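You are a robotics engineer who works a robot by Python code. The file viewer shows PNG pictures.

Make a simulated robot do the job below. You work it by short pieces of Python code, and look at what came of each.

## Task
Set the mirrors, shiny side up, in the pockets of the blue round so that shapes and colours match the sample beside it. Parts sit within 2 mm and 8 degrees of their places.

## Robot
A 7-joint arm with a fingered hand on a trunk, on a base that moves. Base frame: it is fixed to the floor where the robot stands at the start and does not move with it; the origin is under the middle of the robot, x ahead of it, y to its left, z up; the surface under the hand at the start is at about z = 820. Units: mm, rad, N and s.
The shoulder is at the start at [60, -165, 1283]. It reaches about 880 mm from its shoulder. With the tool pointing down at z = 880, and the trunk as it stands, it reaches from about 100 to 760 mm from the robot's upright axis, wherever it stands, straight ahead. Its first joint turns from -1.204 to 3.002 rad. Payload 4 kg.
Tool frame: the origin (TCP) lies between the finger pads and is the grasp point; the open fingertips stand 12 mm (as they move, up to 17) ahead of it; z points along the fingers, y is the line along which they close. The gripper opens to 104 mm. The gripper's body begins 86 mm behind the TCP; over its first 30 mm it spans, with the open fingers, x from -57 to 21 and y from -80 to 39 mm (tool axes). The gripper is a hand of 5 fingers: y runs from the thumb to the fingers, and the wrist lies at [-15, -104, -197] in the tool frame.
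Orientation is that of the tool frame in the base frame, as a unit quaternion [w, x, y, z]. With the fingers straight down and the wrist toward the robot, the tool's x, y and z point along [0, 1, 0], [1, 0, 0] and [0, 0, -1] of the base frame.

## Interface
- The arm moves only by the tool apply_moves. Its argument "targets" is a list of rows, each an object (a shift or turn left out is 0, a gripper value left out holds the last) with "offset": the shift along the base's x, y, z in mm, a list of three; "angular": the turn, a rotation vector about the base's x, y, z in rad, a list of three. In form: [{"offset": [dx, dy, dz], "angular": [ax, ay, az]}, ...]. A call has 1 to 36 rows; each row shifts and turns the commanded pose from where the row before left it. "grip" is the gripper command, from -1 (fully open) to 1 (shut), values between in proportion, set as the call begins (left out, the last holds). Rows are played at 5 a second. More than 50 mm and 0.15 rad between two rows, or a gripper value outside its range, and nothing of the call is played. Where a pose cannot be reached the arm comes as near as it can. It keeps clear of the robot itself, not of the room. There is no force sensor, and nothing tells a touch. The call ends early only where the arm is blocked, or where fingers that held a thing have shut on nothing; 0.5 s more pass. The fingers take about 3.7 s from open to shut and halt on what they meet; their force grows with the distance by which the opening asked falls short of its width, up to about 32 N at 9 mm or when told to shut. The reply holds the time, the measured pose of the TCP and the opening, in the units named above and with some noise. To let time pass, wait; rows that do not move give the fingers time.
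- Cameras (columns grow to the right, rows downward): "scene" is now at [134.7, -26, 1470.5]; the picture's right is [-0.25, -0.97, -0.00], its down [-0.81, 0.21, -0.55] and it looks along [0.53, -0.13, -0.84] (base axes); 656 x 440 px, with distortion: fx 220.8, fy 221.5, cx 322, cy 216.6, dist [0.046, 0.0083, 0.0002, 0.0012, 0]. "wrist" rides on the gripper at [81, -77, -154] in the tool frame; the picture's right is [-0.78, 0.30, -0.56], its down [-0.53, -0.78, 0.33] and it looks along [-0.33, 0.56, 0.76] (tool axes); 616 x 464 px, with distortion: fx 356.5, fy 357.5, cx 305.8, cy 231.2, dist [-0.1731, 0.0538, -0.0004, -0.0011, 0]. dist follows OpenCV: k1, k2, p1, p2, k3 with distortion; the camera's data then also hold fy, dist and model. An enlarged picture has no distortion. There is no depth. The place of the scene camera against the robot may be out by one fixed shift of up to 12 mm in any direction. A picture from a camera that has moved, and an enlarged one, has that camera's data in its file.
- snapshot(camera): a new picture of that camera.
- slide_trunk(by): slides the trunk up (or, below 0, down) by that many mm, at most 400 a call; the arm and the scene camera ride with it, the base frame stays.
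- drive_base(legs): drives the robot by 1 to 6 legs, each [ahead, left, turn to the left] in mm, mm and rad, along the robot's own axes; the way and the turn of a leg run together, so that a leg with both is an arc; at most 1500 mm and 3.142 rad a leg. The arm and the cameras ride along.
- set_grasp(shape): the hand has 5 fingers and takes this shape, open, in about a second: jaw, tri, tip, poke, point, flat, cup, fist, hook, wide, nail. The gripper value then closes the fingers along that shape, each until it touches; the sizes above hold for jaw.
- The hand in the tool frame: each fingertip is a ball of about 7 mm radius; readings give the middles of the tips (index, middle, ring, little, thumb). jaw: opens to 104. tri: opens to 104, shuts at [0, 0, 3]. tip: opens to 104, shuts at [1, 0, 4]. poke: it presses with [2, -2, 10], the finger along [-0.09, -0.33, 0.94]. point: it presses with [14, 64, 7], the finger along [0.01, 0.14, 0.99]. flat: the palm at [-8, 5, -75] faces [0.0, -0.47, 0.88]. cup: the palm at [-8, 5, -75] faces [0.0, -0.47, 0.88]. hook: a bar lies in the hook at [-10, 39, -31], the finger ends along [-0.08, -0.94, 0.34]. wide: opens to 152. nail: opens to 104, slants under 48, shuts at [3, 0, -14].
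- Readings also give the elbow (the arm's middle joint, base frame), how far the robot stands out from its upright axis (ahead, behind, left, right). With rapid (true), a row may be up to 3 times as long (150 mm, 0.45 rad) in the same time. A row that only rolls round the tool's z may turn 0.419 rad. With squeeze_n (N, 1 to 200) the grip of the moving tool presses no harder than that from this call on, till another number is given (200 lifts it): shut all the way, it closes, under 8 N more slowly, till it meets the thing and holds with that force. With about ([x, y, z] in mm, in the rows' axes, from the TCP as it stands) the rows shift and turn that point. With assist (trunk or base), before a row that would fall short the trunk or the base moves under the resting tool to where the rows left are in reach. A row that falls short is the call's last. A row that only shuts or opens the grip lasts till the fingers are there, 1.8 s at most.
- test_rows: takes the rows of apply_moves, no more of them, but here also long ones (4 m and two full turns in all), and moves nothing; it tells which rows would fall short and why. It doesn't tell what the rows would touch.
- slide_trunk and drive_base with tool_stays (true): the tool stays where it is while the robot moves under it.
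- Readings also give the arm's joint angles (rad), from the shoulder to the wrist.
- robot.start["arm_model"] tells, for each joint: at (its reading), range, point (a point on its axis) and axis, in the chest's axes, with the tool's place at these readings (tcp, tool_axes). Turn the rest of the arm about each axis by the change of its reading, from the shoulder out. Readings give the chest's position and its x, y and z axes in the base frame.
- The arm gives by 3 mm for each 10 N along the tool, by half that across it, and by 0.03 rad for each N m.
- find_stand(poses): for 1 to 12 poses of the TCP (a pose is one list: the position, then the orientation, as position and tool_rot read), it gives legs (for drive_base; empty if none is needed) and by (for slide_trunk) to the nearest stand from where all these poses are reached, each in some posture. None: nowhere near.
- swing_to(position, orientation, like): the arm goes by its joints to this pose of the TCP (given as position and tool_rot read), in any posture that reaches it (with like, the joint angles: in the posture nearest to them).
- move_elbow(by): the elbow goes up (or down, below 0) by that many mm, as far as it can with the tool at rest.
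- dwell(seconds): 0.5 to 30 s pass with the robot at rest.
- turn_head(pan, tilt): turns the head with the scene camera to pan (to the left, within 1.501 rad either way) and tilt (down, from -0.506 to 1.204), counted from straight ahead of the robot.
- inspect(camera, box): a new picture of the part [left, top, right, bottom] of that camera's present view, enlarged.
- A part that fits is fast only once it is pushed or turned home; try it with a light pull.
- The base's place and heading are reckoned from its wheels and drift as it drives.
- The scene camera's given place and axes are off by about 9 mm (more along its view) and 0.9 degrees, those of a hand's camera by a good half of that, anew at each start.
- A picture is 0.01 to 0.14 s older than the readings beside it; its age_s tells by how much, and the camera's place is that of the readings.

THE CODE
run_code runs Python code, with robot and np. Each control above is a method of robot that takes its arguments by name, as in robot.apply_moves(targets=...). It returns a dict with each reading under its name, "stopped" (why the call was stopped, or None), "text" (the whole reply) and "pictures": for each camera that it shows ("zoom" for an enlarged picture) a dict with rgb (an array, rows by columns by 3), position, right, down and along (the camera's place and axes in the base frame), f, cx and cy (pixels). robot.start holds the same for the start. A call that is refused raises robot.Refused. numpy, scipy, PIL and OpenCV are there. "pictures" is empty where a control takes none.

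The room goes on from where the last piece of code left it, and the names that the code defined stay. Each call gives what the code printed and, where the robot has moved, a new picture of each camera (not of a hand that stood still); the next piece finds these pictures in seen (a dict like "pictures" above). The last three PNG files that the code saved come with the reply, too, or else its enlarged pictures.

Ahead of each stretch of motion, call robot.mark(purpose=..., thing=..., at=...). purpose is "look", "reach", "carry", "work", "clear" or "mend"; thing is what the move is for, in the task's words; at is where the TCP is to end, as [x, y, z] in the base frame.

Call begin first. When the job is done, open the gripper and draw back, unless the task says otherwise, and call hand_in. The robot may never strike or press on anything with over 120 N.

Request:
begin()

```text
The code runs in /workdir/runs/start0.
time_s: 0.0
position: [353.7, -575.5, 1223.0]
tool_rot: [0.0, 0.706, 0.708, -0.001]
width: 103.7
shape: jaw
fingertips: [[6.2, 58.3, 2.4], [-11.5, 58.4, 4.2], [-28.4, 58.9, -0.1], [-43.5, 57.2, -19.4], [-0.3, -59.3, 2.8]]
joint angles: [2.016, 0.29, 1.435, 1.634, 1.756, 1.772, 1.248]
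elbow: [348.0, -280.3, 1422.7]
trunk travel left (down, up): [-778.0, 132.0]
robot x, y, heading: [-0.1, -0.1, -0.002]
stands out: [431.0, 240.0, 240.0, 638.0]
chest position: [2.9, -5.4, 1282.2]
chest axes: [[1.0, 0.0, -0.0022], [0.0, 1.0, 0.0036], [0.0022, -0.0036, 1.0]]
head pan, tilt: [-0.248, 0.986]
at 0 s; pictures: scene, wrist
```

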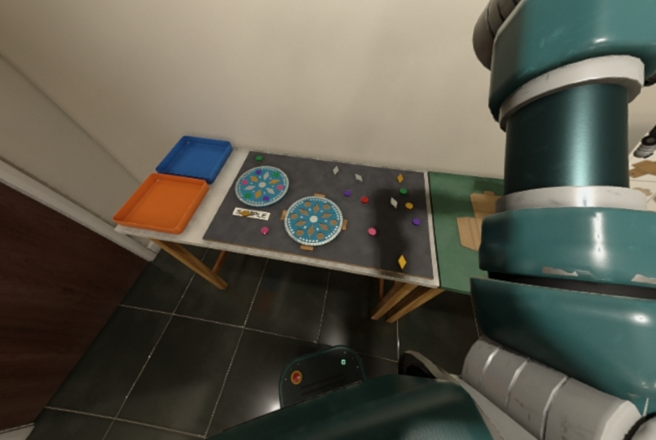

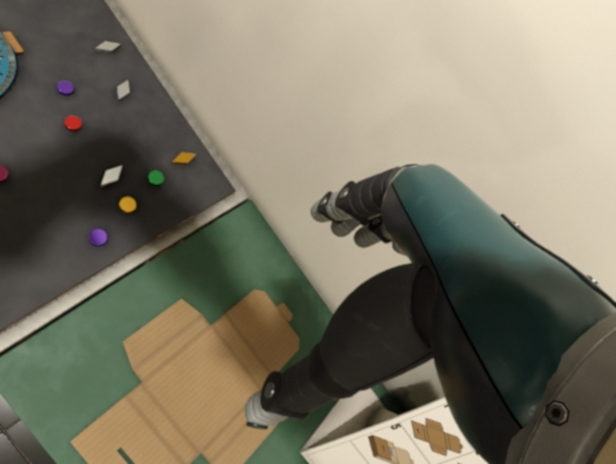

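```python
from PIL import Image
import cv2, json
print({k:(v if k not in('pictures',) else None) for k,v in robot.start.items()})
p=robot.start['pictures']
for k in p: print(k,{a:b for a,b in p[k].items() if a!='rgb'})
def sv(pic,name,s=1):
    im=Image.fromarray(np.asarray(pic['rgb'] if isinstance(pic,dict) else pic).astype(np.uint8))
    if s!=1: im=im.resize((int(im.width*s),int(im.height*s)),Image.BICUBIC)
    im.save(name)
Z={}
for n,b in dict(all=[210,130,450,290],sample=[226,160,301,215],round=[275,190,355,250]).items():
    r=robot.inspect(camera='scene',box=b)
    Z[n]=r['pictures']['zoom']
    print(n,{a:b for a,b in Z[n].items() if a!='rgb'},Z[n]['rgb'].shape)
    sv(Z[n],n+'.png')
```

```text
{'stopped': None, 'text': 'time_s: 0.0\nposition: [353.7, -575.5, 1223.0]\ntool_rot: [0.0, 0.706, 0.708, -0.001]\nwidth: 103.7\nshape: jaw\nfingertips: [[6.2, 58.3, 2.4], [-11.5, 58.4, 4.2], [-28.4, 58.9, -0.1], [-43.5, 57.2, -19.4], [-0.3, -59.3, 2.8]]\njoint angles: [2.016, 0.29, 1.435, 1.634, 1.756, 1.772, 1.248]\nelbow: [348.0, -280.3, 1422.7]\ntrunk travel left (down, up): [-778.0, 132.0]\nrobot x, y, heading: [-0.1, -0.1, -0.002]\nstands out: [431.0, 240.0, 240.0, 638.0]\nchest position: [2.9, -5.4, 1282.2]\nchest axes: [[1.0, 0.0, -0.0022], [0.0, 1.0, 0.0036], [0.0022, -0.0036, 1.0]]\nhead pan, tilt: [-0.248, 0.986]', 'time_s': 0.0, 'position': [353.7, -575.5, 1223.0], 'tool_rot': [0.0, 0.706, 0.708, -0.001], 'width': 103.7, 'shape': 'jaw', 'fingertips': [[6.2, 58.3, 2.4], [-11.5, 58.4, 4.2], [-28.4, 58.9, -0.1], [-43.5, 57.2, -19.4], [-0.3, -59.3, 2.8]], 'joint angles': [2.016, 0.29, 1.435, 1.634, 1.756, 1.772, 1.248], 'elbow': [348.0, -280.3, 1422.7], 'trunk travel left (down, up)': [-778.0, 132.0], 'robot x, y, heading': [-0.1, -0.1, -0.002], 'stands out': [431.0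, 240.0, 240.0, 638.0], 'chest position': [2.9, -5.4, 1282.2], 'chest axes': [[1.0, 0.0, -0.0022], [0.0, 1.0, 0.0036], [0.0022, -0.0036, 1.0]], 'head pan, tilt': [-0.248, 0.986], 'pictures': None, 'arm_model': {'at': [2.01516, 0.2899, 1.43518, 1.63345, 1.75615, 1.77151, 1.24774], 'range': [[-1.15192, 2.96706], [-0.40143, 2.56563], [-2.56563, 2.56563], [0.03491, 2.51327], [-2.86234, 2.86234], [-2.00713, 2.00713], [-3.00197, 3.00197]], 'point': [[57.2, -90.4, 0.4], [57.2, -160.4, 0.6], [145.4, -189.4, 42.9], [344.8, -276.1, 141.7], [324.0, -378.2, 147.7], [244.1, -580.5, 142.7], [277.3, -580.7, 98.8]], 'axis': [[0.0, -1.0, 0.0036], [0.4319, -0.0033, -0.9019], [0.8643, -0.2844, 0.4149], [0.3931, -0.1328, -0.9099], [-0.3674, -0.9298, -0.023], [0.7561, -0.313, 0.5748], [0.604, -0.0045, -0.7969]], 'slides': [False, False, False, False, False, False, False], 'tcp': [349.1, -566.6, -54.4], 'tool_axes': [[-0.0011, 1.0, -0.0064], [1.0, 0.0011, 0.0028], [0.0028, -0.0064, -1.0]]}}
scene {'position': array([ 134.7,  -26. , 1470.5]), 'right': array([-0.2461, -0.9692, -0.003 ]), 'down': array([-0.8097,  0.2073, -0.5491]), 'along': array([ 0.5328, -0.1328, -0.8358]), 'f': 220.8, 'cx': 322.0, 'cy': 216.6, 'fy': 221.5, 'dist': array([0.046 , 0.0083, 0.0002, 0.0012, 0.    ]), 'model': 'radial', 'age_s': 0.026}
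wrist {'position': array([ 275.9, -494.7, 1377.7]), 'right': array([ 0.2982, -0.7759,  0.5559]), 'down': array([-0.7762, -0.536 , -0.3318]), 'along': array([ 0.5555, -0.3326, -0.7621]), 'f': 356.5, 'cx': 305.8, 'cy': 231.2, 'fy': 357.5, 'dist': array([-0.1731,  0.0538, -0.0004, -0.0011,  0.    ]), 'model': 'radial', 'age_s': 0.039}
all {'position': array([ 134.7,  -26. , 1470.5]), 'right': array([-0.2461, -0.9692, -0.003 ]), 'down': array([-0.8097,  0.2073, -0.5491]), 'along': array([ 0.5328, -0.1328, -0.8358]), 'f': 612.3, 'cx': 307.3, 'cy': 239.7, 'age_s': 0.026} (444, 656, 3)
sample {'position': array([ 134.7,  -26. , 1470.5]), 'right': array([-0.2461, -0.9692, -0.003 ]), 'down': array([-0.8097,  0.2073, -0.5491]), 'along': array([ 0.5328, -0.1328, -0.8358]), 'f': 1794.0, 'cx': 800.3, 'cy': 456.9, 'age_s': 0.026} (444, 656, 3)
round {'position': array([ 134.7,  -26. , 1470.5]), 'right': array([-0.2461, -0.9692, -0.003 ]), 'down': array([-0.8097,  0.2073, -0.5491]), 'along': array([ 0.5328, -0.1328, -0.8358]), 'f': 1638.4, 'cx': 379.8, 'cy': 196.8, 'age_s': 0.026} (444, 656, 3)
at 0 s; pictures: all.png, sample.png, round.png
```

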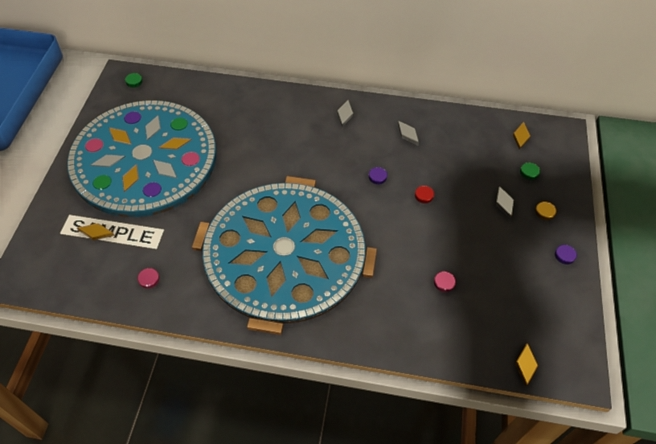

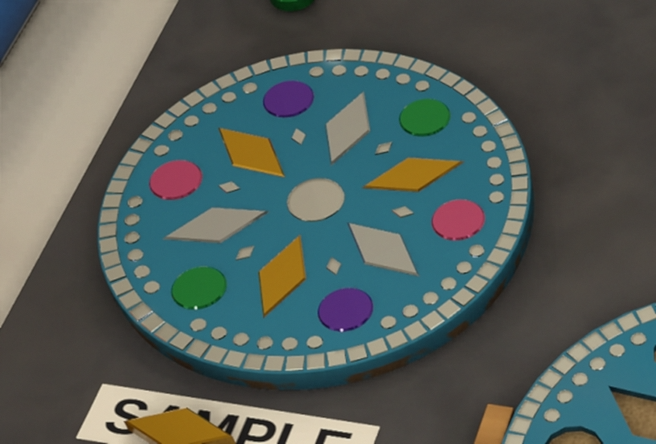

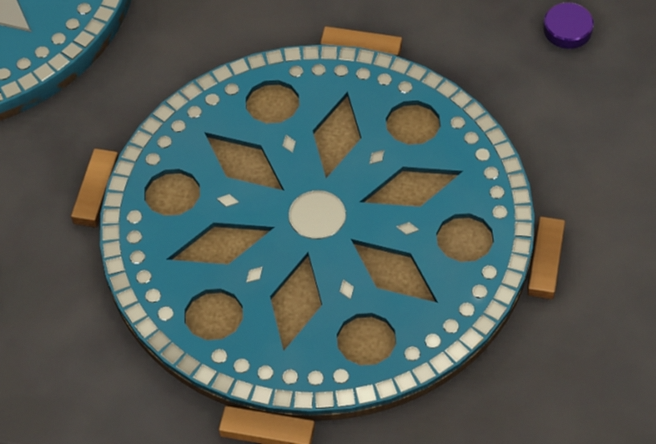

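```python
def ray(pic,u,v):
    if 'dist' in pic:
        K=np.array([[pic['f'],0,pic['cx']],[0,pic.get('fy',pic['f']),pic['cy']],[0,0,1]])
        x,y=cv2.undistortPointsIter(np.array([[[u,v]]],float),K,np.array(pic['dist']),None,None,(3,100,1e-9))[0,0]
    else:
        x=(u-pic['cx'])/pic['f'];y=(v-pic['cy'])/pic.get('fy',pic['f'])
    d=x*np.array(pic['right'])+y*np.array(pic['down'])+np.array(pic['along'])
    return d/np.linalg.norm(d)
def onz(pic,u,v,z):
    d=ray(pic,u,v);p=np.array(pic['position'])
    return p+d*(z-p[2])/d[2]
def proj(pic,P):
    P=np.asarray(P,float);q=P-np.array(pic['position'])
    zz=q@np.array(pic['along']);x=q@np.array(pic['right'])/zz;y=q@np.array(pic['down'])/zz
    if 'dist' in pic:
        k1,k2,p1,p2,k3=pic['dist'];r2=x*x+y*y;R=1+k1*r2+k2*r2*r2+k3*r2**3
        x,y=x*R+2*p1*x*y+p2*(r2+2*x*x),y*R+p1*(r2+2*y*y)+2*p2*x*y
    return np.stack([x*pic['f']+pic['cx'],y*pic.get('fy',pic['f'])+pic['cy']],-1)
S0=robot.start['pictures']['scene'];W0=robot.start['pictures']['wrist']
px=dict(green1=(134,78),gold1=(95,230),pink1=(148,276),silv1=(346,112),silv2=(408,131),purp1=(378,174),red=(424,193),pink2=(445,280),gold2=(521,134),green2=(530,170),silv3=(505,200),goldc=(546,209),purp2=(566,253),gold3=(527,363))
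P0={k:onz(Z['all'],*v,825) for k,v in px.items()}
tiles=[];ZI={}
for k,P in P0.items():
    u,v=proj(S0,P)
    r=robot.inspect(camera='scene',box=[int(u-15),int(v-10),int(u+15),int(v+10)])
    z=r['pictures']['zoom'];ZI[k]=z
    print(k,P.round(1),z['f'],z['rgb'].shape)
    im=cv2.resize(np.array(z['rgb']).astype(np.uint8),(328,222),interpolation=cv2.INTER_AREA).copy()
    cv2.putText(im,k,(5,15),0,0.5,(255,255,255));tiles.append(im)
while len(tiles)%4:tiles.append(tiles[0]*0)
sv(np.vstack([np.hstack(tiles[i:i+4]) for i in range(0,len(tiles),4)]),'tiles.png')
print(onz(Z['round'],317,214,830),onz(Z['sample'],316,199,830))
```

```text
green1 [898.4  55.2 825. ] 3671.0 (444, 656, 3)
gold1 [627.7 130.3 825. ] 3671.0 (444, 656, 3)
pink1 [543.   71.9 825. ] 3671.0 (444, 656, 3)
silv1 [ 748.6 -238.3  825. ] 3671.0 (444, 656, 3)
silv2 [ 690.4 -313.4  825. ] 3671.0 (444, 656, 3)
purp1 [ 625.8 -247.7  825. ] 3671.0 (444, 656, 3)
red [ 579.6 -296.8  825. ] 3671.0 (444, 656, 3)
pink2 [ 448.5 -275.4  825. ] 3671.0 (444, 656, 3)
gold2 [ 645.  -466.9  825. ] 3671.0 (444, 656, 3)
green2 [ 581.  -450.2  825. ] 3671.0 (444, 656, 3)
silv3 [ 542.3 -396.   825. ] 3671.0 (444, 656, 3)
goldc [ 515.5 -441.5  825. ] 3671.0 (444, 656, 3)
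purp2 [ 447.4 -434.9  825. ] 3671.0 (444, 656, 3)
gold3 [ 326.4 -325.   825. ] 3671.0 (444, 656, 3)
[540.97018055 -97.15133309 830.        ] [740.96010913  57.90295345 830.        ]
at 0 s; pictures: tiles.png
```

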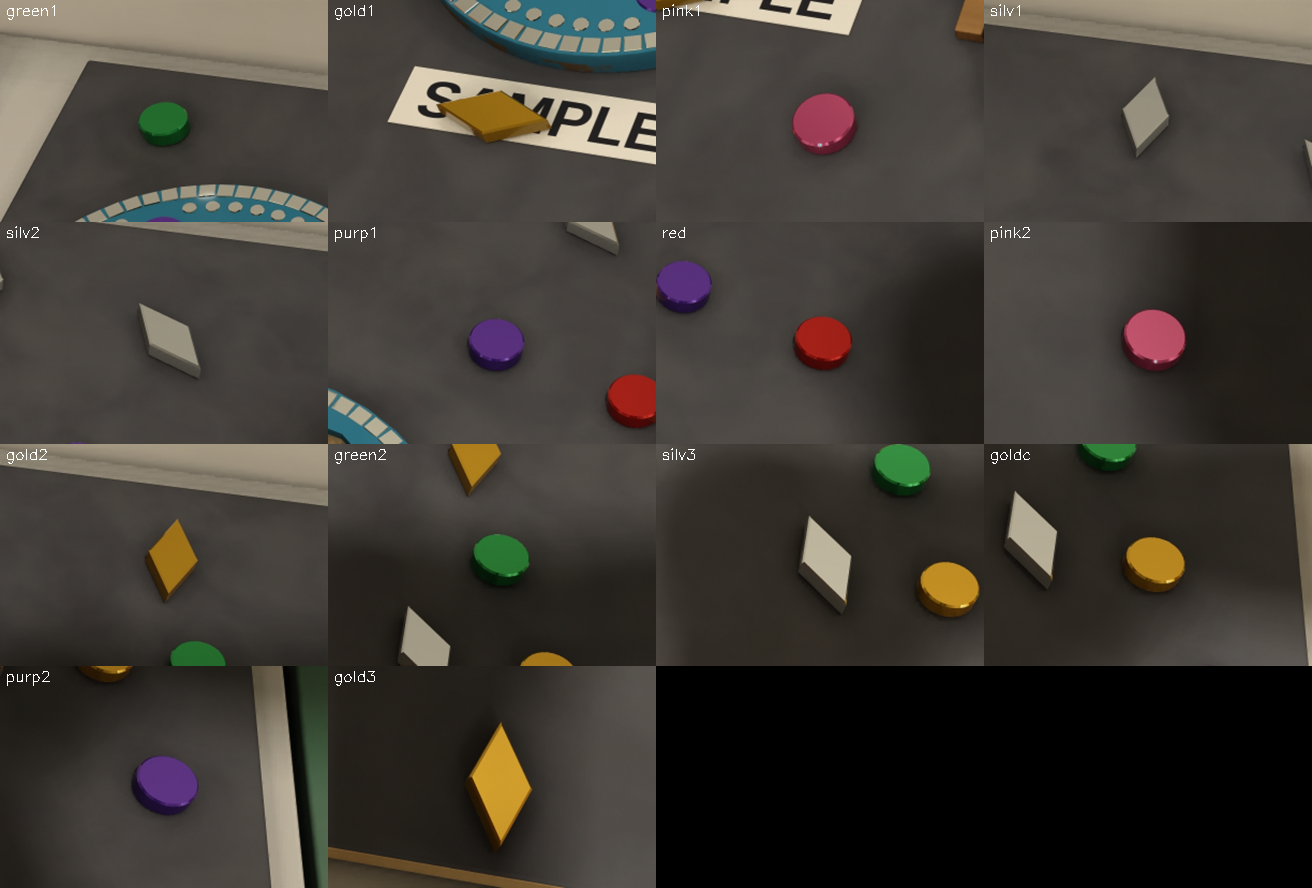

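```python
def topview(pic,c,half,z,s):
    # picture up = +x, right = -y
    hx,hy=(half,half) if np.isscalar(half) else half
    xs=c[0]+hx-np.arange(int(2*hx*s))/s; ys=c[1]+hy-np.arange(int(2*hy*s))/s
    X,Y=np.meshgrid(xs,ys,indexing='ij')
    uv=proj(pic,np.stack([X,Y,np.full_like(X,z)],-1)).astype(np.float32)
    return cv2.remap(np.array(pic['rgb']).astype(np.uint8),uv[...,0],uv[...,1],cv2.INTER_CUBIC)
r=robot.inspect(camera='scene',box=[100,100,520,380]);Z['wide']=r['pictures']['zoom']
im=topview(Z['wide'],(550,-50),(550,650),820,1)
for x in range(0,1101,100):
    cv2.line(im,(0,1100-x),(1300,1100-x),(255,255,0),1);cv2.putText(im,str(x),(2,1100-x-2),0,0.4,(255,255,255))
for y in range(-700,601,100):
    cv2.line(im,(600-y,0),(600-y,1100),(255,255,0),1);cv2.putText(im,str(y),(600-y+2,12),0,0.4,(255,255,255))
sv(im,'top.png')
r=robot.inspect(camera='wrist',box=[0,20,300,250]);Z['w0']=r['pictures']['zoom'];sv(Z['w0'],'w0.png',2)
r=robot.inspect(camera='wrist',box=[85,140,205,230]);Z['w1']=r['pictures']['zoom'];sv(Z['w1'],'w1.png',2)
print({a:b for a,b in Z['w1'].items() if a!='rgb'})
print(r.keys());print(r['text'])
```

```text
{'position': array([ 275.9, -494.7, 1377.7]), 'right': array([ 0.2982, -0.7759,  0.5559]), 'down': array([-0.7762, -0.536 , -0.3318]), 'along': array([ 0.5555, -0.3326, -0.7621]), 'f': 1613.0, 'cx': 1077.8, 'cy': 455.6, 'age_s': 0.039}
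dict_keys(['stopped', 'text', '4.52 times; it has an f, cx and cy of its own', 'pictures'])
4.52 times; it has an f, cx and cy of its own
at 0 s; pictures: top.png, w0.png, w1.png
```

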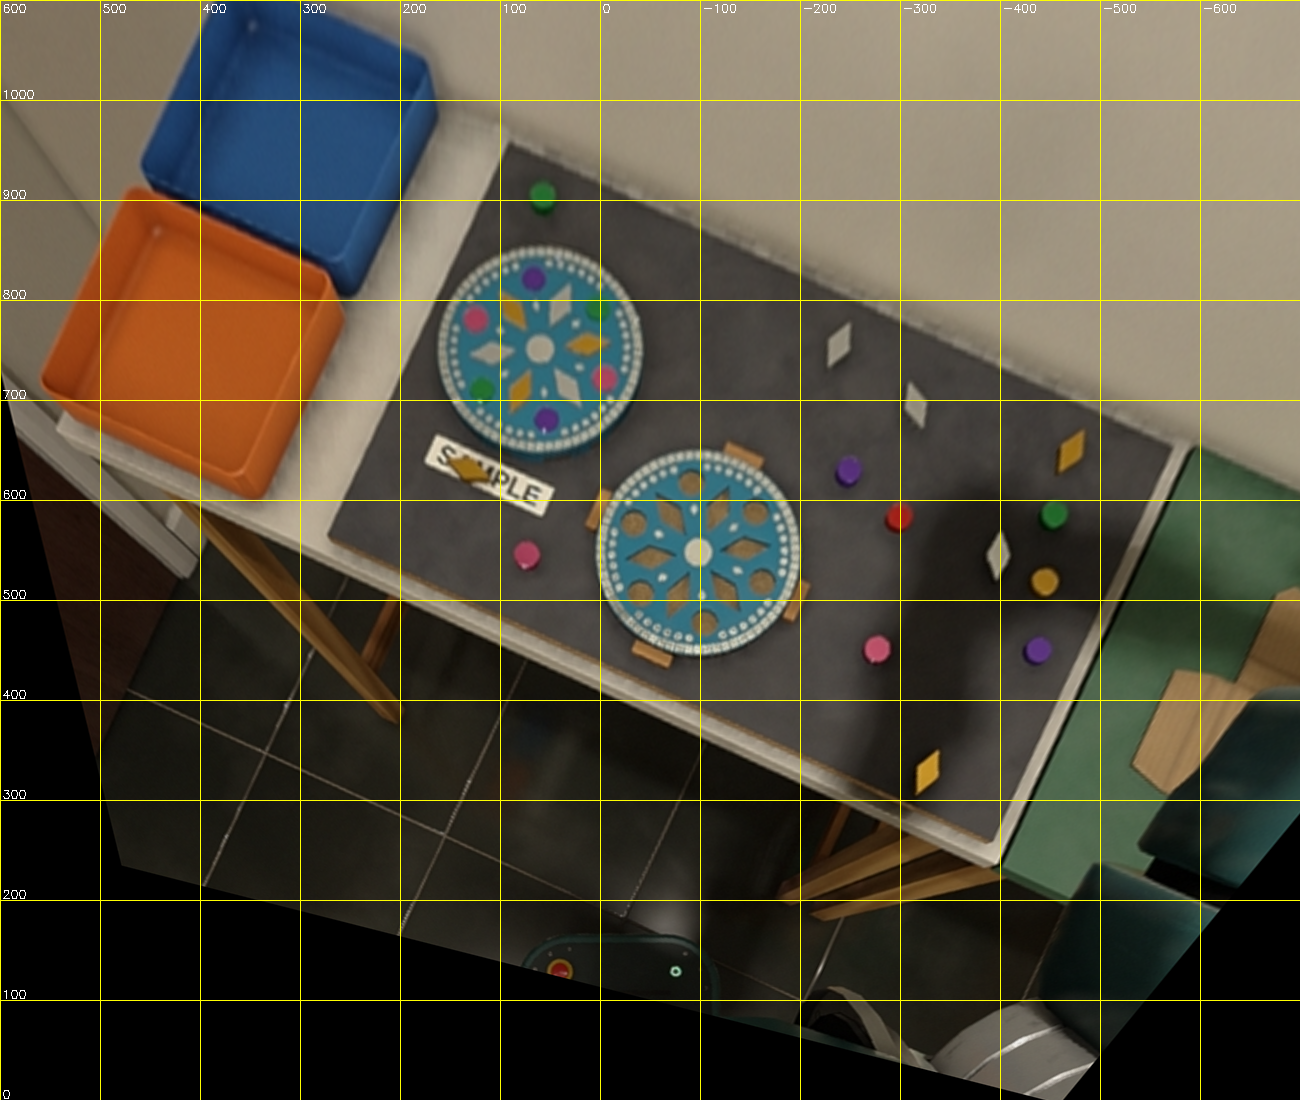

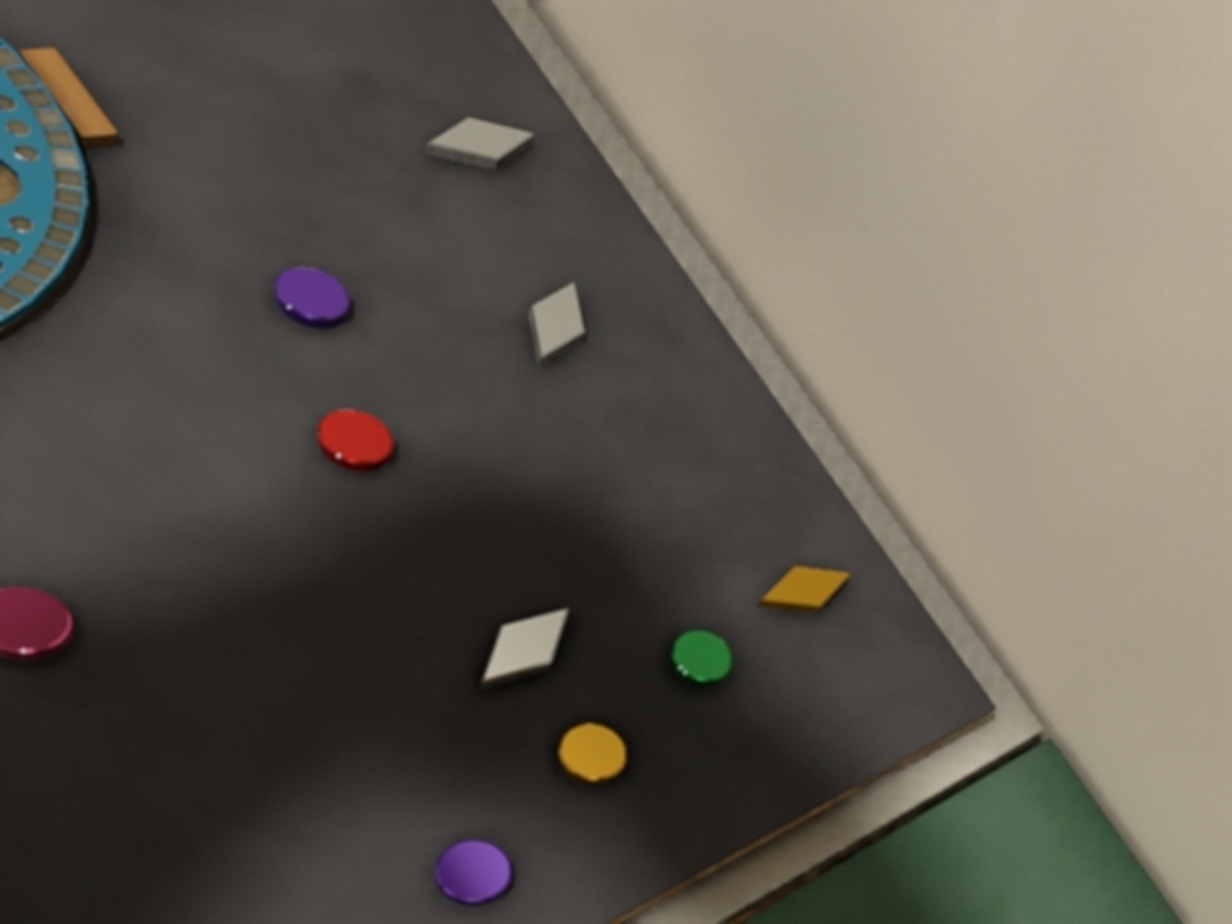

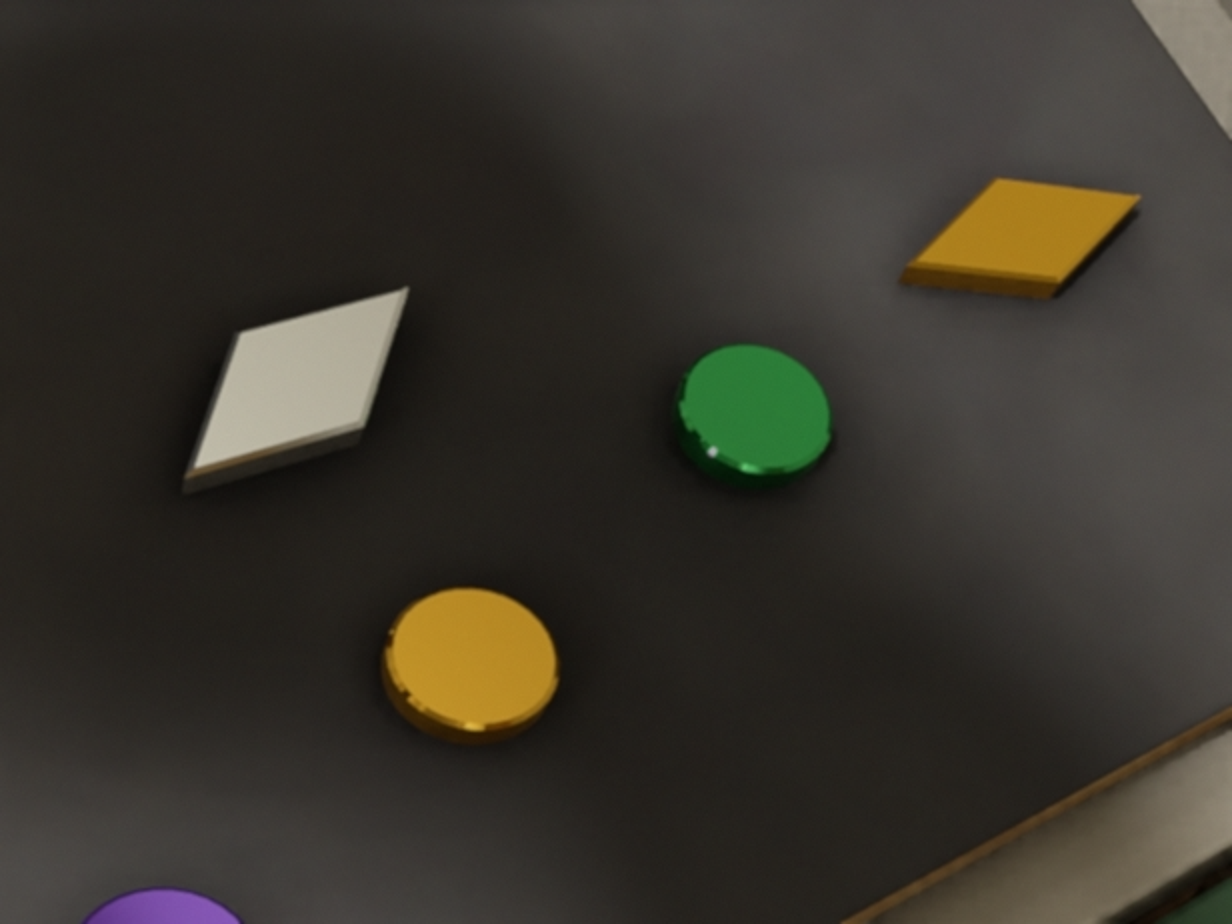

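```python
from scipy.spatial.transform import Rotation as Rot
from scipy.optimize import least_squares
for uv in [(150,262),(95,330),(35,420),(226,288),(374,318),(390,321)]: print(uv,onz(S0,*uv,0).round())
def tri(obs):
    A=np.zeros((3,3));b=np.zeros(3)
    for pic,(u,v) in obs:
        d=ray(pic,u,v);M=np.eye(3)-np.outer(d,d);A+=M;b+=M@pic['position']
    P=np.linalg.solve(A,b)
    return P,[np.linalg.norm(np.cross(P-pic['position'],ray(pic,*uv))).round(2) for pic,uv in obs]
for k,uv in dict(purp1=(313,293),red=(356,436),silv1=(481,138),silv2=(558,320),silv3=(526,644),gold2=(806,586),green2=(702,654),goldc=(593,750),purp2=(474,870)).items():
    print(k,tri([(Z['w0'],(uv[0]/2,uv[1]/2)),(Z['all'],px[k])]))
AM=robot.start['arm_model']
q0=np.array(AM['at']);QR=np.array(AM['range']);AP=np.array(AM['point']);AA=np.array(AM['axis']);AA/=np.linalg.norm(AA,axis=1)[:,None]
def fk(q):
    R=np.eye(3);t=np.zeros(3);pts=[]
    for i in range(7):
        pts.append(R@AP[i]+t)
        Ri=Rot.from_rotvec(AA[i]*(q[i]-q0[i])).as_matrix()
        t=R@(AP[i]-Ri@AP[i])+t;R=R@Ri
    return R@np.array(AM['tcp'])+t,R@np.array(AM['tool_axes']).T,np.array(pts)
RD=np.array([[0,1,0],[1,0,0],[0,0,-1.]]).T
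def Rz(a): return Rot.from_rotvec([0,0,a]).as_matrix()
def Ry_(yaw): return Rz(yaw)@RD
def quat(R):
    x,y,z,w=Rot.from_matrix(R).as_quat();return [w,x,y,z]
def q2R(q): return Rot.from_quat([q[1],q[2],q[3],q[0]]).as_matrix()
def ik(P,R,stand,qi=None):
    x,y,h,dz=stand;Rc=Rz(h);c=np.array([x,y,0])+Rc@np.array([2.9,-5.4,1282.2+dz])
    Pc=Rc.T@(P-c);RR=Rc.T@R
    mid=QR.mean(1);half=(QR[:,1]-QR[:,0])/2
    def f(q):
        p,r,_=fk(q);return np.r_[p-Pc,300*Rot.from_matrix(r@RR.T).as_rotvec(),2*((q-mid)/half)**3]
    s=least_squares(f,np.clip(q0 if qi is None else qi,QR[:,0]+.01,QR[:,1]-.01),bounds=(QR[:,0],QR[:,1]),max_nfev=60)
    return s.x,np.linalg.norm(s.fun[:6]),Rc@fk(s.x)[2][3]+c
stand=(235,200,-0.433,-80)
T=dict(P0);T['round']=np.array([541,-97,830.])
for k in ['green1','gold1','pink1','round','silv1','gold2','purp2','gold3']:
    out=[]
    for yw in range(-90,151,30):
        q,e,el=ik(np.r_[T[k][:2],825],Ry_(np.radians(yw)+stand[2]),stand)
        out.append('%d:%s'%(yw,'X' if e>2 else '%.2f'%np.min(np.minimum(q-QR[:,0],QR[:,1]-q))))
    print(k,out)
print(robot.find_stand(poses=[list(np.r_[T[k][:2],825])+quat(Ry_(-0.433)) for k in ['green1','gold1','pink1','round','silv1','gold2','purp2','gold3']])['text'])
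```

```text
(150, 262) [1005.  976.    0.]
(95, 330) [ 646. 1188.    0.]
(35, 420) [ 314. 1306.   -0.]
(226, 288) [690. 483.   0.]
(374, 318) [ 284. -384.    0.]
(390, 321) [ 246. -471.    0.]
purp1 (array([ 623.05031106, -243.26919307,  839.96058314]), [np.float64(6.94), np.float64(6.94)])
red (array([ 578.24951785, -291.95992966,  838.1028007 ]), [np.float64(6.34), np.float64(6.34)])
silv1 (array([ 744.93577035, -234.48173962,  841.10352045]), [np.float64(8.48), np.float64(8.48)])
silv2 (array([ 688.32109353, -309.17652629,  837.56837791]), [np.float64(6.62), np.float64(6.62)])
silv3 (array([ 540.1147158 , -389.52201422,  837.19474672]), [np.float64(4.77), np.float64(4.77)])
gold2 (array([ 646.60505193, -463.28073152,  832.8460799 ]), [np.float64(6.13), np.float64(6.13)])
green2 (array([ 582.10613406, -445.45791789,  834.08315909]), [np.float64(6.11), np.float64(6.11)])
goldc (array([ 514.77416171, -435.13821108,  835.70153208]), [np.float64(4.94), np.float64(4.94)])
purp2 (array([ 446.99957191, -428.63433953,  834.91969616]), [np.float64(4.1), np.float64(4.1)])
green1 ['-90:X', '-60:X', '-30:X', '0:X', '30:X', '60:X', '90:X', '120:X', '150:X']
gold1 ['-90:X', '-60:X', '-30:X', '0:X', '30:X', '60:X', '90:X', '120:X', '150:X']
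pink1 ['-90:X', '-60:X', '-30:X', '0:X', '30:X', '60:X', '90:X', '120:X', '150:X']
round ['-90:X', '-60:X', '-30:X', '0:X', '30:X', '60:X', '90:0.00', '120:0.00', '150:X']
silv1 ['-90:X', '-60:X', '-30:X', '0:0.02', '30:0.09', '60:0.17', '90:0.32', '120:X', '150:X']
gold2 ['-90:X', '-60:X', '-30:0.31', '0:0.44', '30:0.61', '60:X', '90:X', '120:X', '150:X']
purp2 ['-90:0.00', '-60:0.25', '-30:0.38', '0:0.41', '30:0.41', '60:0.41', '90:0.26', '120:0.16', '150:0.20']
gold3 ['-90:0.12', '-60:0.05', '-30:0.23', '0:0.25', '30:0.27', '60:0.31', '90:0.35', '120:0.41', '150:0.44']
legs: [[300.0, 150.0, 0.0]]
by: 0.0
at 0 s; pictures: scene, wrist
```

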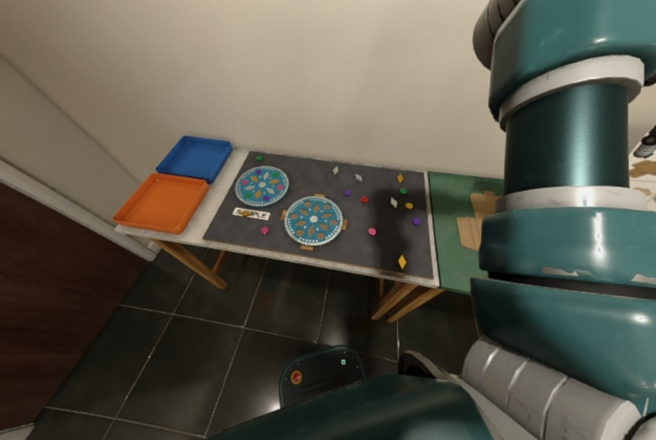

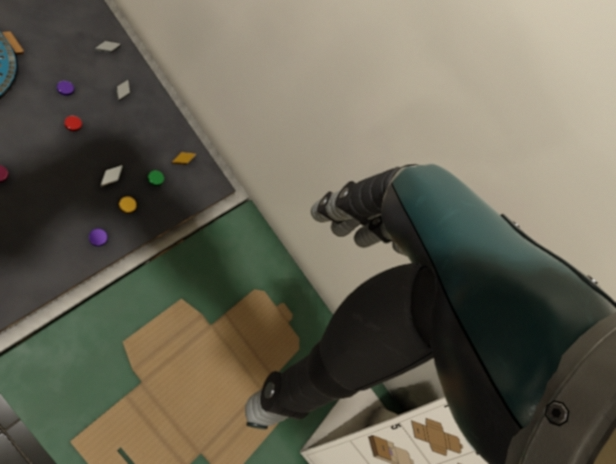

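```python
rng=np.random.default_rng(0)
sols=[]
for i in range(30):
    qi=rng.uniform(QR[:,0],QR[:,1])
    q,e,el=ik(np.r_[T['round'][:2],825],Ry_(np.radians(45)+stand[2]),stand,qi)
    if e<2 and not any(np.abs(q-s).max()<0.2 for s in sols): sols.append(q);print(q.round(2),el.round())
qn=max(sols,key=lambda q:np.min(np.minimum(q-QR[:,0],QR[:,1]-q)))
for k in ['green1','gold1','pink1','round','silv1','gold2','purp2','gold3']:
    out=[]
    for yw in range(-90,151,30):
        q,e,el=ik(np.r_[T[k][:2],825],Ry_(np.radians(yw)+stand[2]),stand,qn)
        out.append('%d:%s'%(yw,'X' if e>2 else '%.2f/%d'%(np.min(np.minimum(q-QR[:,0],QR[:,1]-q)),el[2])))
    print(k,out)
```

```text
[ 0.84  1.22 -1.39  2.19  0.84 -0.69  0.37] [ 184. -303. 1115.]
[-1.15  2.36  0.3   2.19 -0.19 -0.37  1.88] [ 332. -286. 1287.]
[-0.08  0.39 -0.02  2.19 -2.39  1.48  2.69] [162. -93. 888.]
[ 1.11  1.22 -1.7   2.19 -2.35  0.62 -2.67] [ 199. -310. 1141.]
[ 0.04  0.87 -0.39  2.19  0.88 -1.1  -0.08] [ 139. -220.  980.]
[ 0.49  1.16 -0.99  2.19  0.88 -0.8   0.22] [ 165. -287. 1077.]
[ 1.09  1.22 -1.68  2.19  0.8  -0.62  0.47] [ 197. -310. 1139.]
green1 ['-90:X', '-60:X', '-30:0.11/1085', '0:0.33/1067', '30:0.43/1061', '60:0.40/1069', '90:X', '120:X', '150:X']
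gold1 ['-90:X', '-60:X', '-30:0.15/877', '0:0.30/868', '30:0.41/989', '60:0.47/990', '90:0.62/1006', '120:0.80/1030', '150:0.63/1061']
pink1 ['-90:X', '-60:0.07/886', '-30:0.26/872', '0:0.18/865', '30:0.14/962', '60:0.21/981', '90:0.36/1009', '120:0.53/1035', '150:0.67/1064']
round ['-90:0.00/881', '-60:0.17/866', '-30:0.23/864', '0:0.19/948', '30:0.25/1007', '60:0.40/1061', '90:0.58/1063', '120:0.71/1078', '150:0.52/1104']
silv1 ['-90:0.18/987', '-60:0.30/958', '-30:0.59/1001', '0:0.87/996', '30:0.98/1005', '60:0.91/1042', '90:0.56/1075', '120:X', '150:X']
gold2 ['-90:0.51/1088', '-60:0.72/1064', '-30:0.95/1033', '0:1.01/1038', '30:0.66/1054', '60:X', '90:X', '120:X', '150:X']
purp2 ['-90:0.40/1098', '-60:0.70/1086', '-30:0.75/1094', '0:0.88/1015', '30:0.93/1043', '60:0.67/1070', '90:0.41/1100', '120:0.21/1115', '150:0.09/1126']
gold3 ['-90:0.32/1178', '-60:0.25/907', '-30:0.29/915', '0:0.42/930', '30:0.60/966', '60:0.55/1018', '90:0.49/1083', '120:0.53/1167', '150:0.36/1163']
at 0 s; pictures: none, as the robot has not moved
```

```python
r=robot.inspect(camera='scene',box=[0,0,330,220]);Z['cornerA']=r['pictures']['zoom'];sv(np.clip((Z['cornerA']['rgb'].astype(float)-60)*2,0,255),'a.png',2)
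r=robot.inspect(camera='scene',box=[0,220,330,440]);Z['cornerB']=r['pictures']['zoom'];sv(np.clip(Z['cornerB']['rgb'].astype(float)*2,0,255),'b.png',2)
r=robot.inspect(camera='scene',box=[250,250,500,420]);Z['base']=r['pictures']['zoom'];sv(np.clip(Z['base']['rgb'].astype(float)*2.5,0,255),'c.png',1.5)
```

```text
at 0 s; pictures: a.png, b.png, c.png
```

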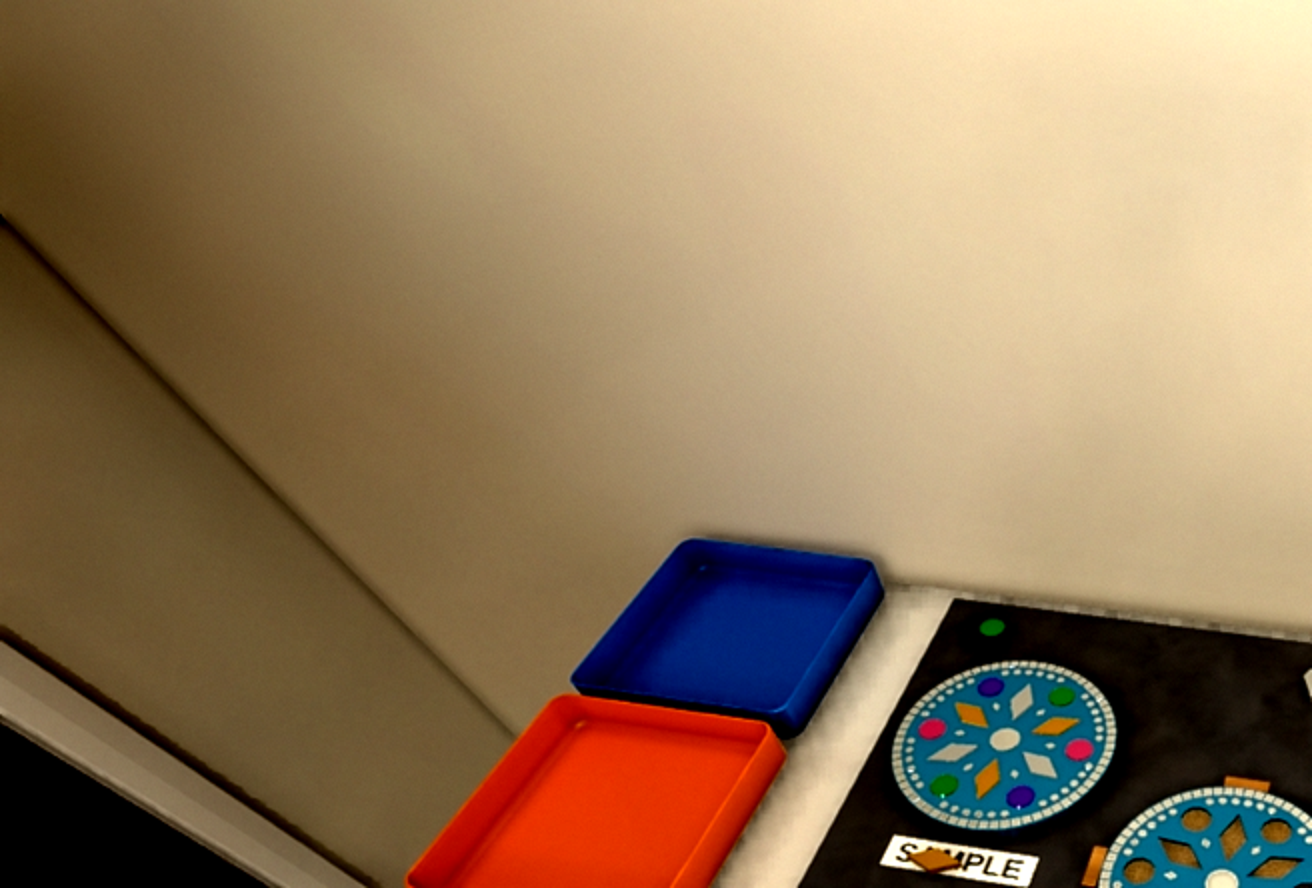

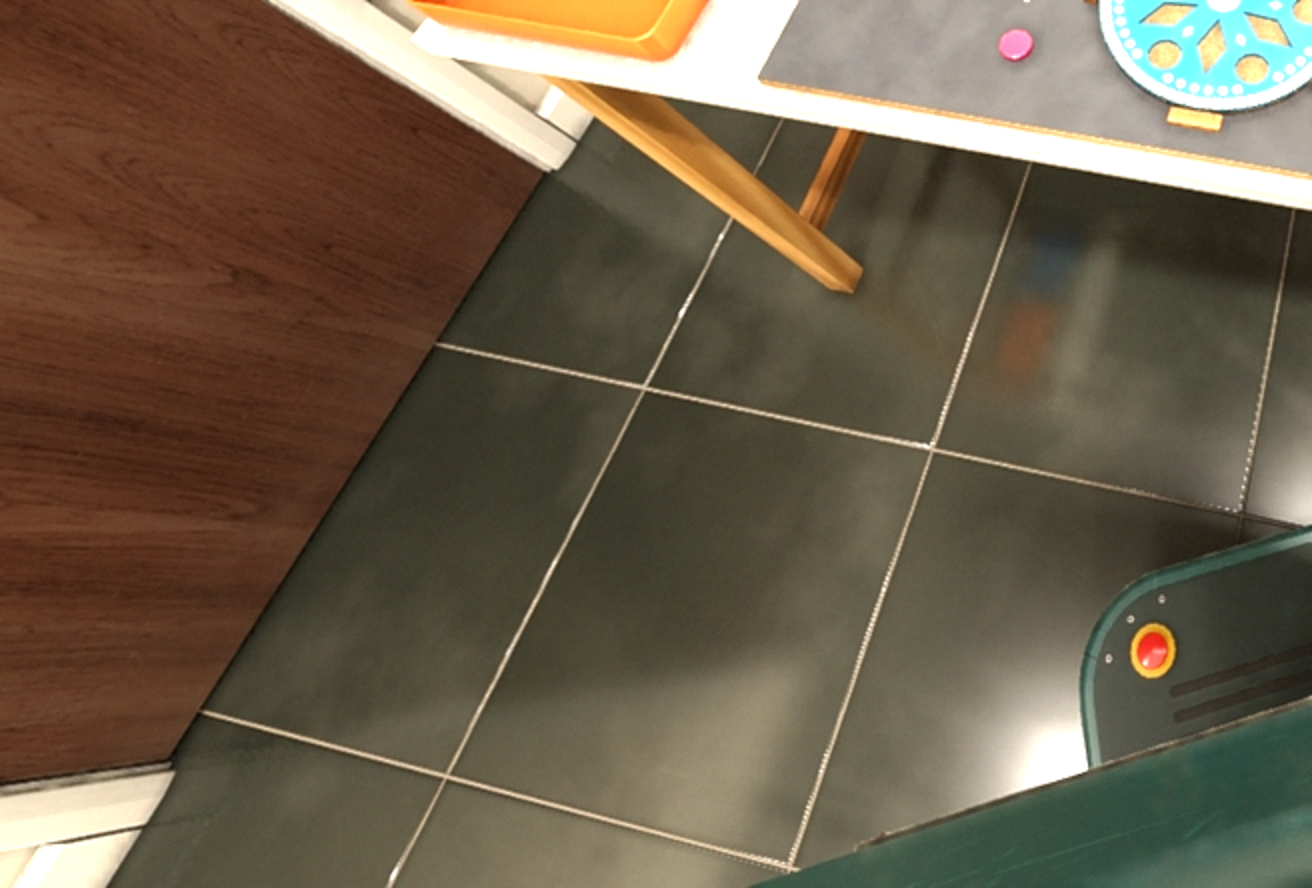

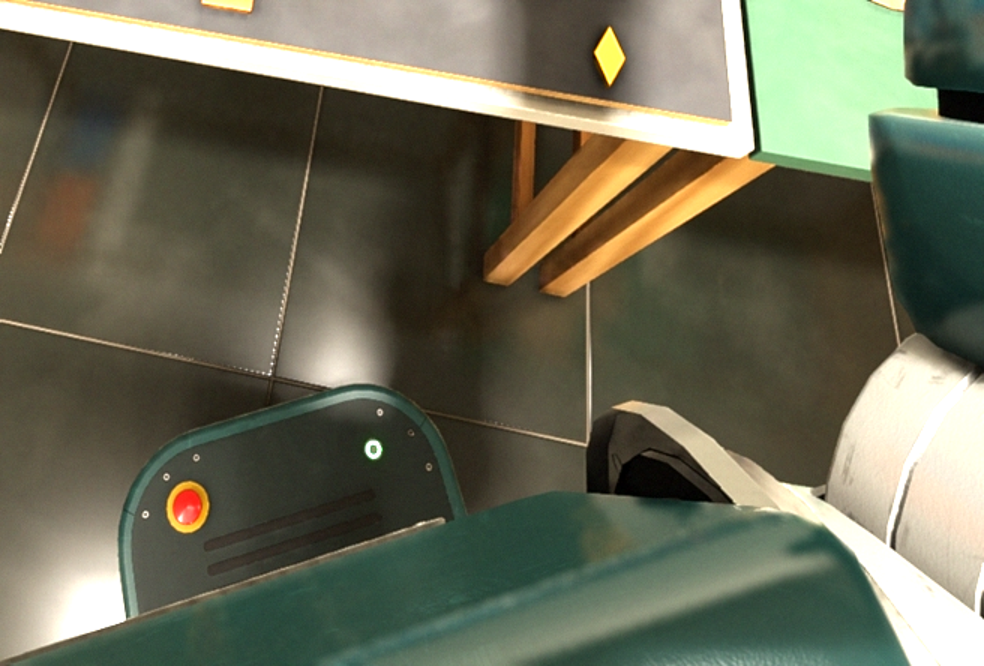

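```python
nv=np.array([.908,-.419,0]);tv=np.array([.419,.908,0])
a=onz(Z['cornerB'],545/2,175/2,0);b=onz(Z['cornerB'],175/2,760/2,0)
print(a@nv,a@tv,b@nv,b@tv)
for uv in [(2,215),(250,470),(515,737)]:
    d=ray(Z['cornerA'],uv[0]/2,uv[1]/2);p=S0['position'];s=((a@tv+10)-p@tv)/(d@tv);print((p+s*d)@nv)
for uv in [(1042,735),(530,10)]: print('wrist edge',onz(Z['w0'],uv[0]/2,uv[1]/2,820)@nv, onz(Z['w0'],481/2,138/2,830)@nv)
C=np.array([541,-97,830.])
def pk(a,r): return C+r*np.array([np.cos(np.radians(a)),np.sin(np.radians(a)),0])
cases=[('green1',T['green1'],-35),('gold1',T['gold1'],6),('pink1',T['pink1'],50),('silv1',T['silv1'],38),('silv2',T['silv2'],-45),('silv2b',T['silv2'],85),('silv3',T['silv3'],57),('gold2',T['gold2'],37),('gold3',T['gold3'],40),('purp2',T['purp2'],20),
('d96',pk(96,48),31),('d216',pk(216,48),101),('d216b',pk(216,48),-29),('d156',pk(156,48),41),('d36',pk(36,48),101),('c186',pk(186,70),50),('c126',pk(126,70),50)]
print([c[0] for c in cases])
for n_,t_,h,dz in [(130,280,-.433,-80),(130,260,-.2,-50),(110,260,-.2,-80),(100,260,0,-50),(100,260,0,0),(120,280,0,0),(80,280,0,-80),(110,300,-.1,-40)]:
    xy=n_*nv+t_*tv;st=(xy[0],xy[1],h,dz);out=[]
    for nm,P,yw in cases:
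        q,e,el=ik(np.r_[P[:2],820],Ry_(np.radians(yw)),st,qn)
        out.append('X' if e>2 else '%.2f'%np.min(np.minimum(q-QR[:,0],QR[:,1]-q)))
    print(np.round(st,2),out)
```

```text
500.0321617209206 1313.3312042280522 -266.8482921848371 1309.2510908991367
869.3653738938411
865.6799647412744
865.181923455721
wrist edge 860.0873252677493 790.3459335334634
wrist edge 865.9872938743632 790.3459335334634
['green1', 'gold1', 'pink1', 'silv1', 'silv2', 'silv2b', 'silv3', 'gold2', 'gold3', 'purp2', 'd96', 'd216', 'd216b', 'd156', 'd36', 'c186', 'c126']
[235.36 199.77  -0.43 -80.  ] ['0.27', '0.42', '0.29', '0.88', '0.79', 'X', '0.54', 'X', '0.55', '0.81', '0.29', '0.67', '0.14', '0.30', '0.68', '0.35', '0.29']
[ 2.2698e+02  1.8161e+02 -2.0000e-01 -5.0000e+01] ['0.48', '0.40', '0.26', '0.95', '0.91', '0.39', '0.61', 'X', '0.44', '0.71', '0.26', '0.65', '0.12', '0.27', '0.77', '0.32', '0.26']
[ 2.0882e+02  1.8999e+02 -2.0000e-01 -8.0000e+01] ['0.49', '0.39', '0.24', '0.91', '0.88', '0.21', '0.57', 'X', '0.43', '0.70', '0.25', '0.66', '0.09', '0.26', '0.73', '0.31', '0.24']
[199.74 194.18   0.   -50.  ] ['0.59', '0.37', '0.25', '0.93', '0.94', '0.18', '0.56', 'X', '0.39', '0.61', '0.27', '0.68', '0.14', '0.30', '0.79', '0.35', '0.28']
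[199.74 194.18   0.     0.  ] ['0.57', '0.49', '0.37', '0.94', '1.00', 'X', '0.57', 'X', '0.44', '0.68', '0.40', '0.79', '0.27', '0.42', '0.82', '0.47', '0.40']
[226.28 203.96   0.     0.  ] ['0.60', '0.41', '0.32', '0.95', '0.99', 'X', '0.55', 'X', '0.83', '0.64', '0.36', '0.75', '0.25', '0.40', '0.83', '0.46', '0.37']
[189.96 220.72   0.   -80.  ] ['0.65', '0.31', '0.22', '0.87', '0.98', 'X', '0.49', 'X', '0.35', '0.58', '0.28', '0.71', '0.12', '0.31', '0.73', '0.37', '0.28']
[ 2.2558e+02  2.2631e+02 -1.0000e-01 -4.0000e+01] ['0.57', '0.35', '0.27', '0.89', '1.00', 'X', '0.50', 'X', '0.41', '0.65', '0.32', '0.74', '0.19', '0.36', '0.76', '0.43', '0.33']
at 0 s; pictures: none, as the robot has not moved
```

```python
for n_,t_,h,dz in [(140,200,-.2,-50),(140,200,-.1,0),(130,180,-.1,-40),(130,200,-.1,-60),(150,200,-.2,0),(130,200,0,-50),(120,160,0,-50),(140,180,-.15,-30)]:
    xy=n_*nv+t_*tv;st=(xy[0],xy[1],h,dz);out=[]
    for nm,P,yw in cases:
        q,e,el=ik(np.r_[P[:2],820],Ry_(np.radians(yw)),st,qn)
        out.append(nm+':'+('X' if e>2 else '%.2f/%.1f'%(np.min(np.minimum(q-QR[:,0],QR[:,1]-q)),q[3])))
    print(np.round(st,2),' '.join(out))
```

```text
[ 2.1092e+02  1.2294e+02 -2.0000e-01 -5.0000e+01] green1:0.30/0.8 gold1:0.52/2.0 pink1:0.30/2.2 silv1:1.01/1.3 silv2:0.74/1.7 silv2b:0.51/0.8 silv3:0.71/1.3 gold2:0.69/0.7 gold3:0.42/1.9 purp2:0.73/1.6 d96:0.23/2.3 d216:0.58/1.9 d216b:0.11/2.4 d156:0.21/2.3 d36:0.75/1.8 c186:0.24/2.3 c126:0.22/2.3
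[ 2.1092e+02  1.2294e+02 -1.0000e-01  0.0000e+00] green1:0.41/0.7 gold1:0.58/1.9 pink1:0.38/2.1 silv1:1.05/1.2 silv2:0.85/1.6 silv2b:0.54/0.7 silv3:0.72/1.2 gold2:0.55/0.6 gold3:0.72/1.8 purp2:0.71/1.4 d96:0.33/2.2 d216:0.65/1.9 d216b:0.22/2.3 d156:0.31/2.2 d36:0.80/1.7 c186:0.34/2.2 c126:0.32/2.2
[ 1.9346e+02  1.0897e+02 -1.0000e-01 -4.0000e+01] green1:0.37/0.7 gold1:0.55/2.0 pink1:0.33/2.2 silv1:1.04/1.3 silv2:0.75/1.7 silv2b:0.53/0.8 silv3:0.73/1.3 gold2:0.74/0.8 gold3:0.59/1.9 purp2:0.69/1.6 d96:0.25/2.3 d216:0.58/1.9 d216b:0.13/2.4 d156:0.23/2.3 d36:0.76/1.8 c186:0.25/2.3 c126:0.24/2.3
[ 2.0184e+02  1.2713e+02 -1.0000e-01 -6.0000e+01] green1:0.47/0.9 gold1:0.47/2.0 pink1:0.26/2.3 silv1:1.02/1.3 silv2:0.80/1.7 silv2b:0.50/0.8 silv3:0.69/1.3 gold2:0.71/0.7 gold3:0.39/1.9 purp2:0.65/1.6 d96:0.20/2.3 d216:0.55/2.0 d216b:0.07/2.4 d156:0.18/2.3 d36:0.71/1.8 c186:0.21/2.3 c126:0.19/2.3
[ 2.2000e+02  1.1875e+02 -2.0000e-01  0.0000e+00] green1:0.28/0.7 gold1:0.62/1.9 pink1:0.40/2.1 silv1:1.06/1.2 silv2:0.84/1.6 silv2b:0.54/0.7 silv3:0.74/1.2 gold2:0.57/0.6 gold3:0.70/1.8 purp2:0.76/1.5 d96:0.34/2.2 d216:0.66/1.9 d216b:0.23/2.3 d156:0.32/2.2 d36:0.82/1.7 c186:0.34/2.2 c126:0.33/2.2
[201.84 127.13   0.   -50.  ] green1:0.52/1.0 gold1:0.43/2.1 pink1:0.23/2.3 silv1:1.03/1.3 silv2:0.78/1.7 silv2b:0.52/0.9 silv3:0.63/1.3 gold2:0.71/0.8 gold3:0.63/1.9 purp2:0.60/1.5 d96:0.19/2.3 d216:0.53/2.0 d216b:0.07/2.4 d156:0.18/2.3 d36:0.68/1.8 c186:0.21/2.3 c126:0.18/2.3
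[176.  95.   0. -50.] green1:0.42/0.7 gold1:0.52/2.0 pink1:0.31/2.2 silv1:1.06/1.3 silv2:0.81/1.7 silv2b:0.55/0.9 silv3:0.70/1.3 gold2:0.76/0.9 gold3:0.54/2.0 purp2:0.64/1.6 d96:0.22/2.3 d216:0.55/2.0 d216b:0.10/2.4 d156:0.20/2.3 d36:0.73/1.8 c186:0.21/2.3 c126:0.21/2.3
[ 2.0254e+02  1.0478e+02 -1.5000e-01 -3.0000e+01] green1:0.29/0.7 gold1:0.57/1.9 pink1:0.36/2.2 silv1:1.05/1.3 silv2:0.77/1.7 silv2b:0.55/0.8 silv3:0.75/1.3 gold2:0.75/0.8 gold3:0.59/1.9 purp2:0.71/1.6 d96:0.27/2.2 d216:0.60/1.9 d216b:0.15/2.4 d156:0.25/2.3 d36:0.77/1.7 c186:0.26/2.2 c126:0.26/2.3
at 0 s; pictures: none, as the robot has not moved
```

```python
robot.mark(purpose='reach',thing='mirrors',at=[559,-460,1223])
r=robot.drive_base(legs=[[205,115,0]]);print(r['text']);last=r
```

```text
time_s: 2.4
position: [560.8, -458.5, 1222.4]
tool_rot: [-0.001, 0.706, 0.709, -0.001]
width: 103.7
shape: jaw
fingertips: [[6.2, 58.3, 2.4], [-11.5, 58.4, 4.2], [-28.4, 58.9, -0.1], [-43.5, 57.2, -19.4], [-0.3, -59.3, 2.8]]
joint angles: [2.014, 0.29, 1.435, 1.632, 1.756, 1.772, 1.25]
elbow: [551.4, -164.5, 1423.0]
trunk travel left (down, up): [-778.0, 132.0]
robot x, y, heading: [199.9, 111.4, 0.002]
stands out: [431.0, 240.0, 240.0, 637.0]
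chest position: [208.6, 109.9, 1282.6]
chest axes: [[1.0, 0.0015, -0.0026], [-0.0015, 1.0, 0.0034], [0.0026, -0.0034, 1.0]]
head pan, tilt: [-0.248, 0.986]
at 2 s; pictures: scene, wrist
```

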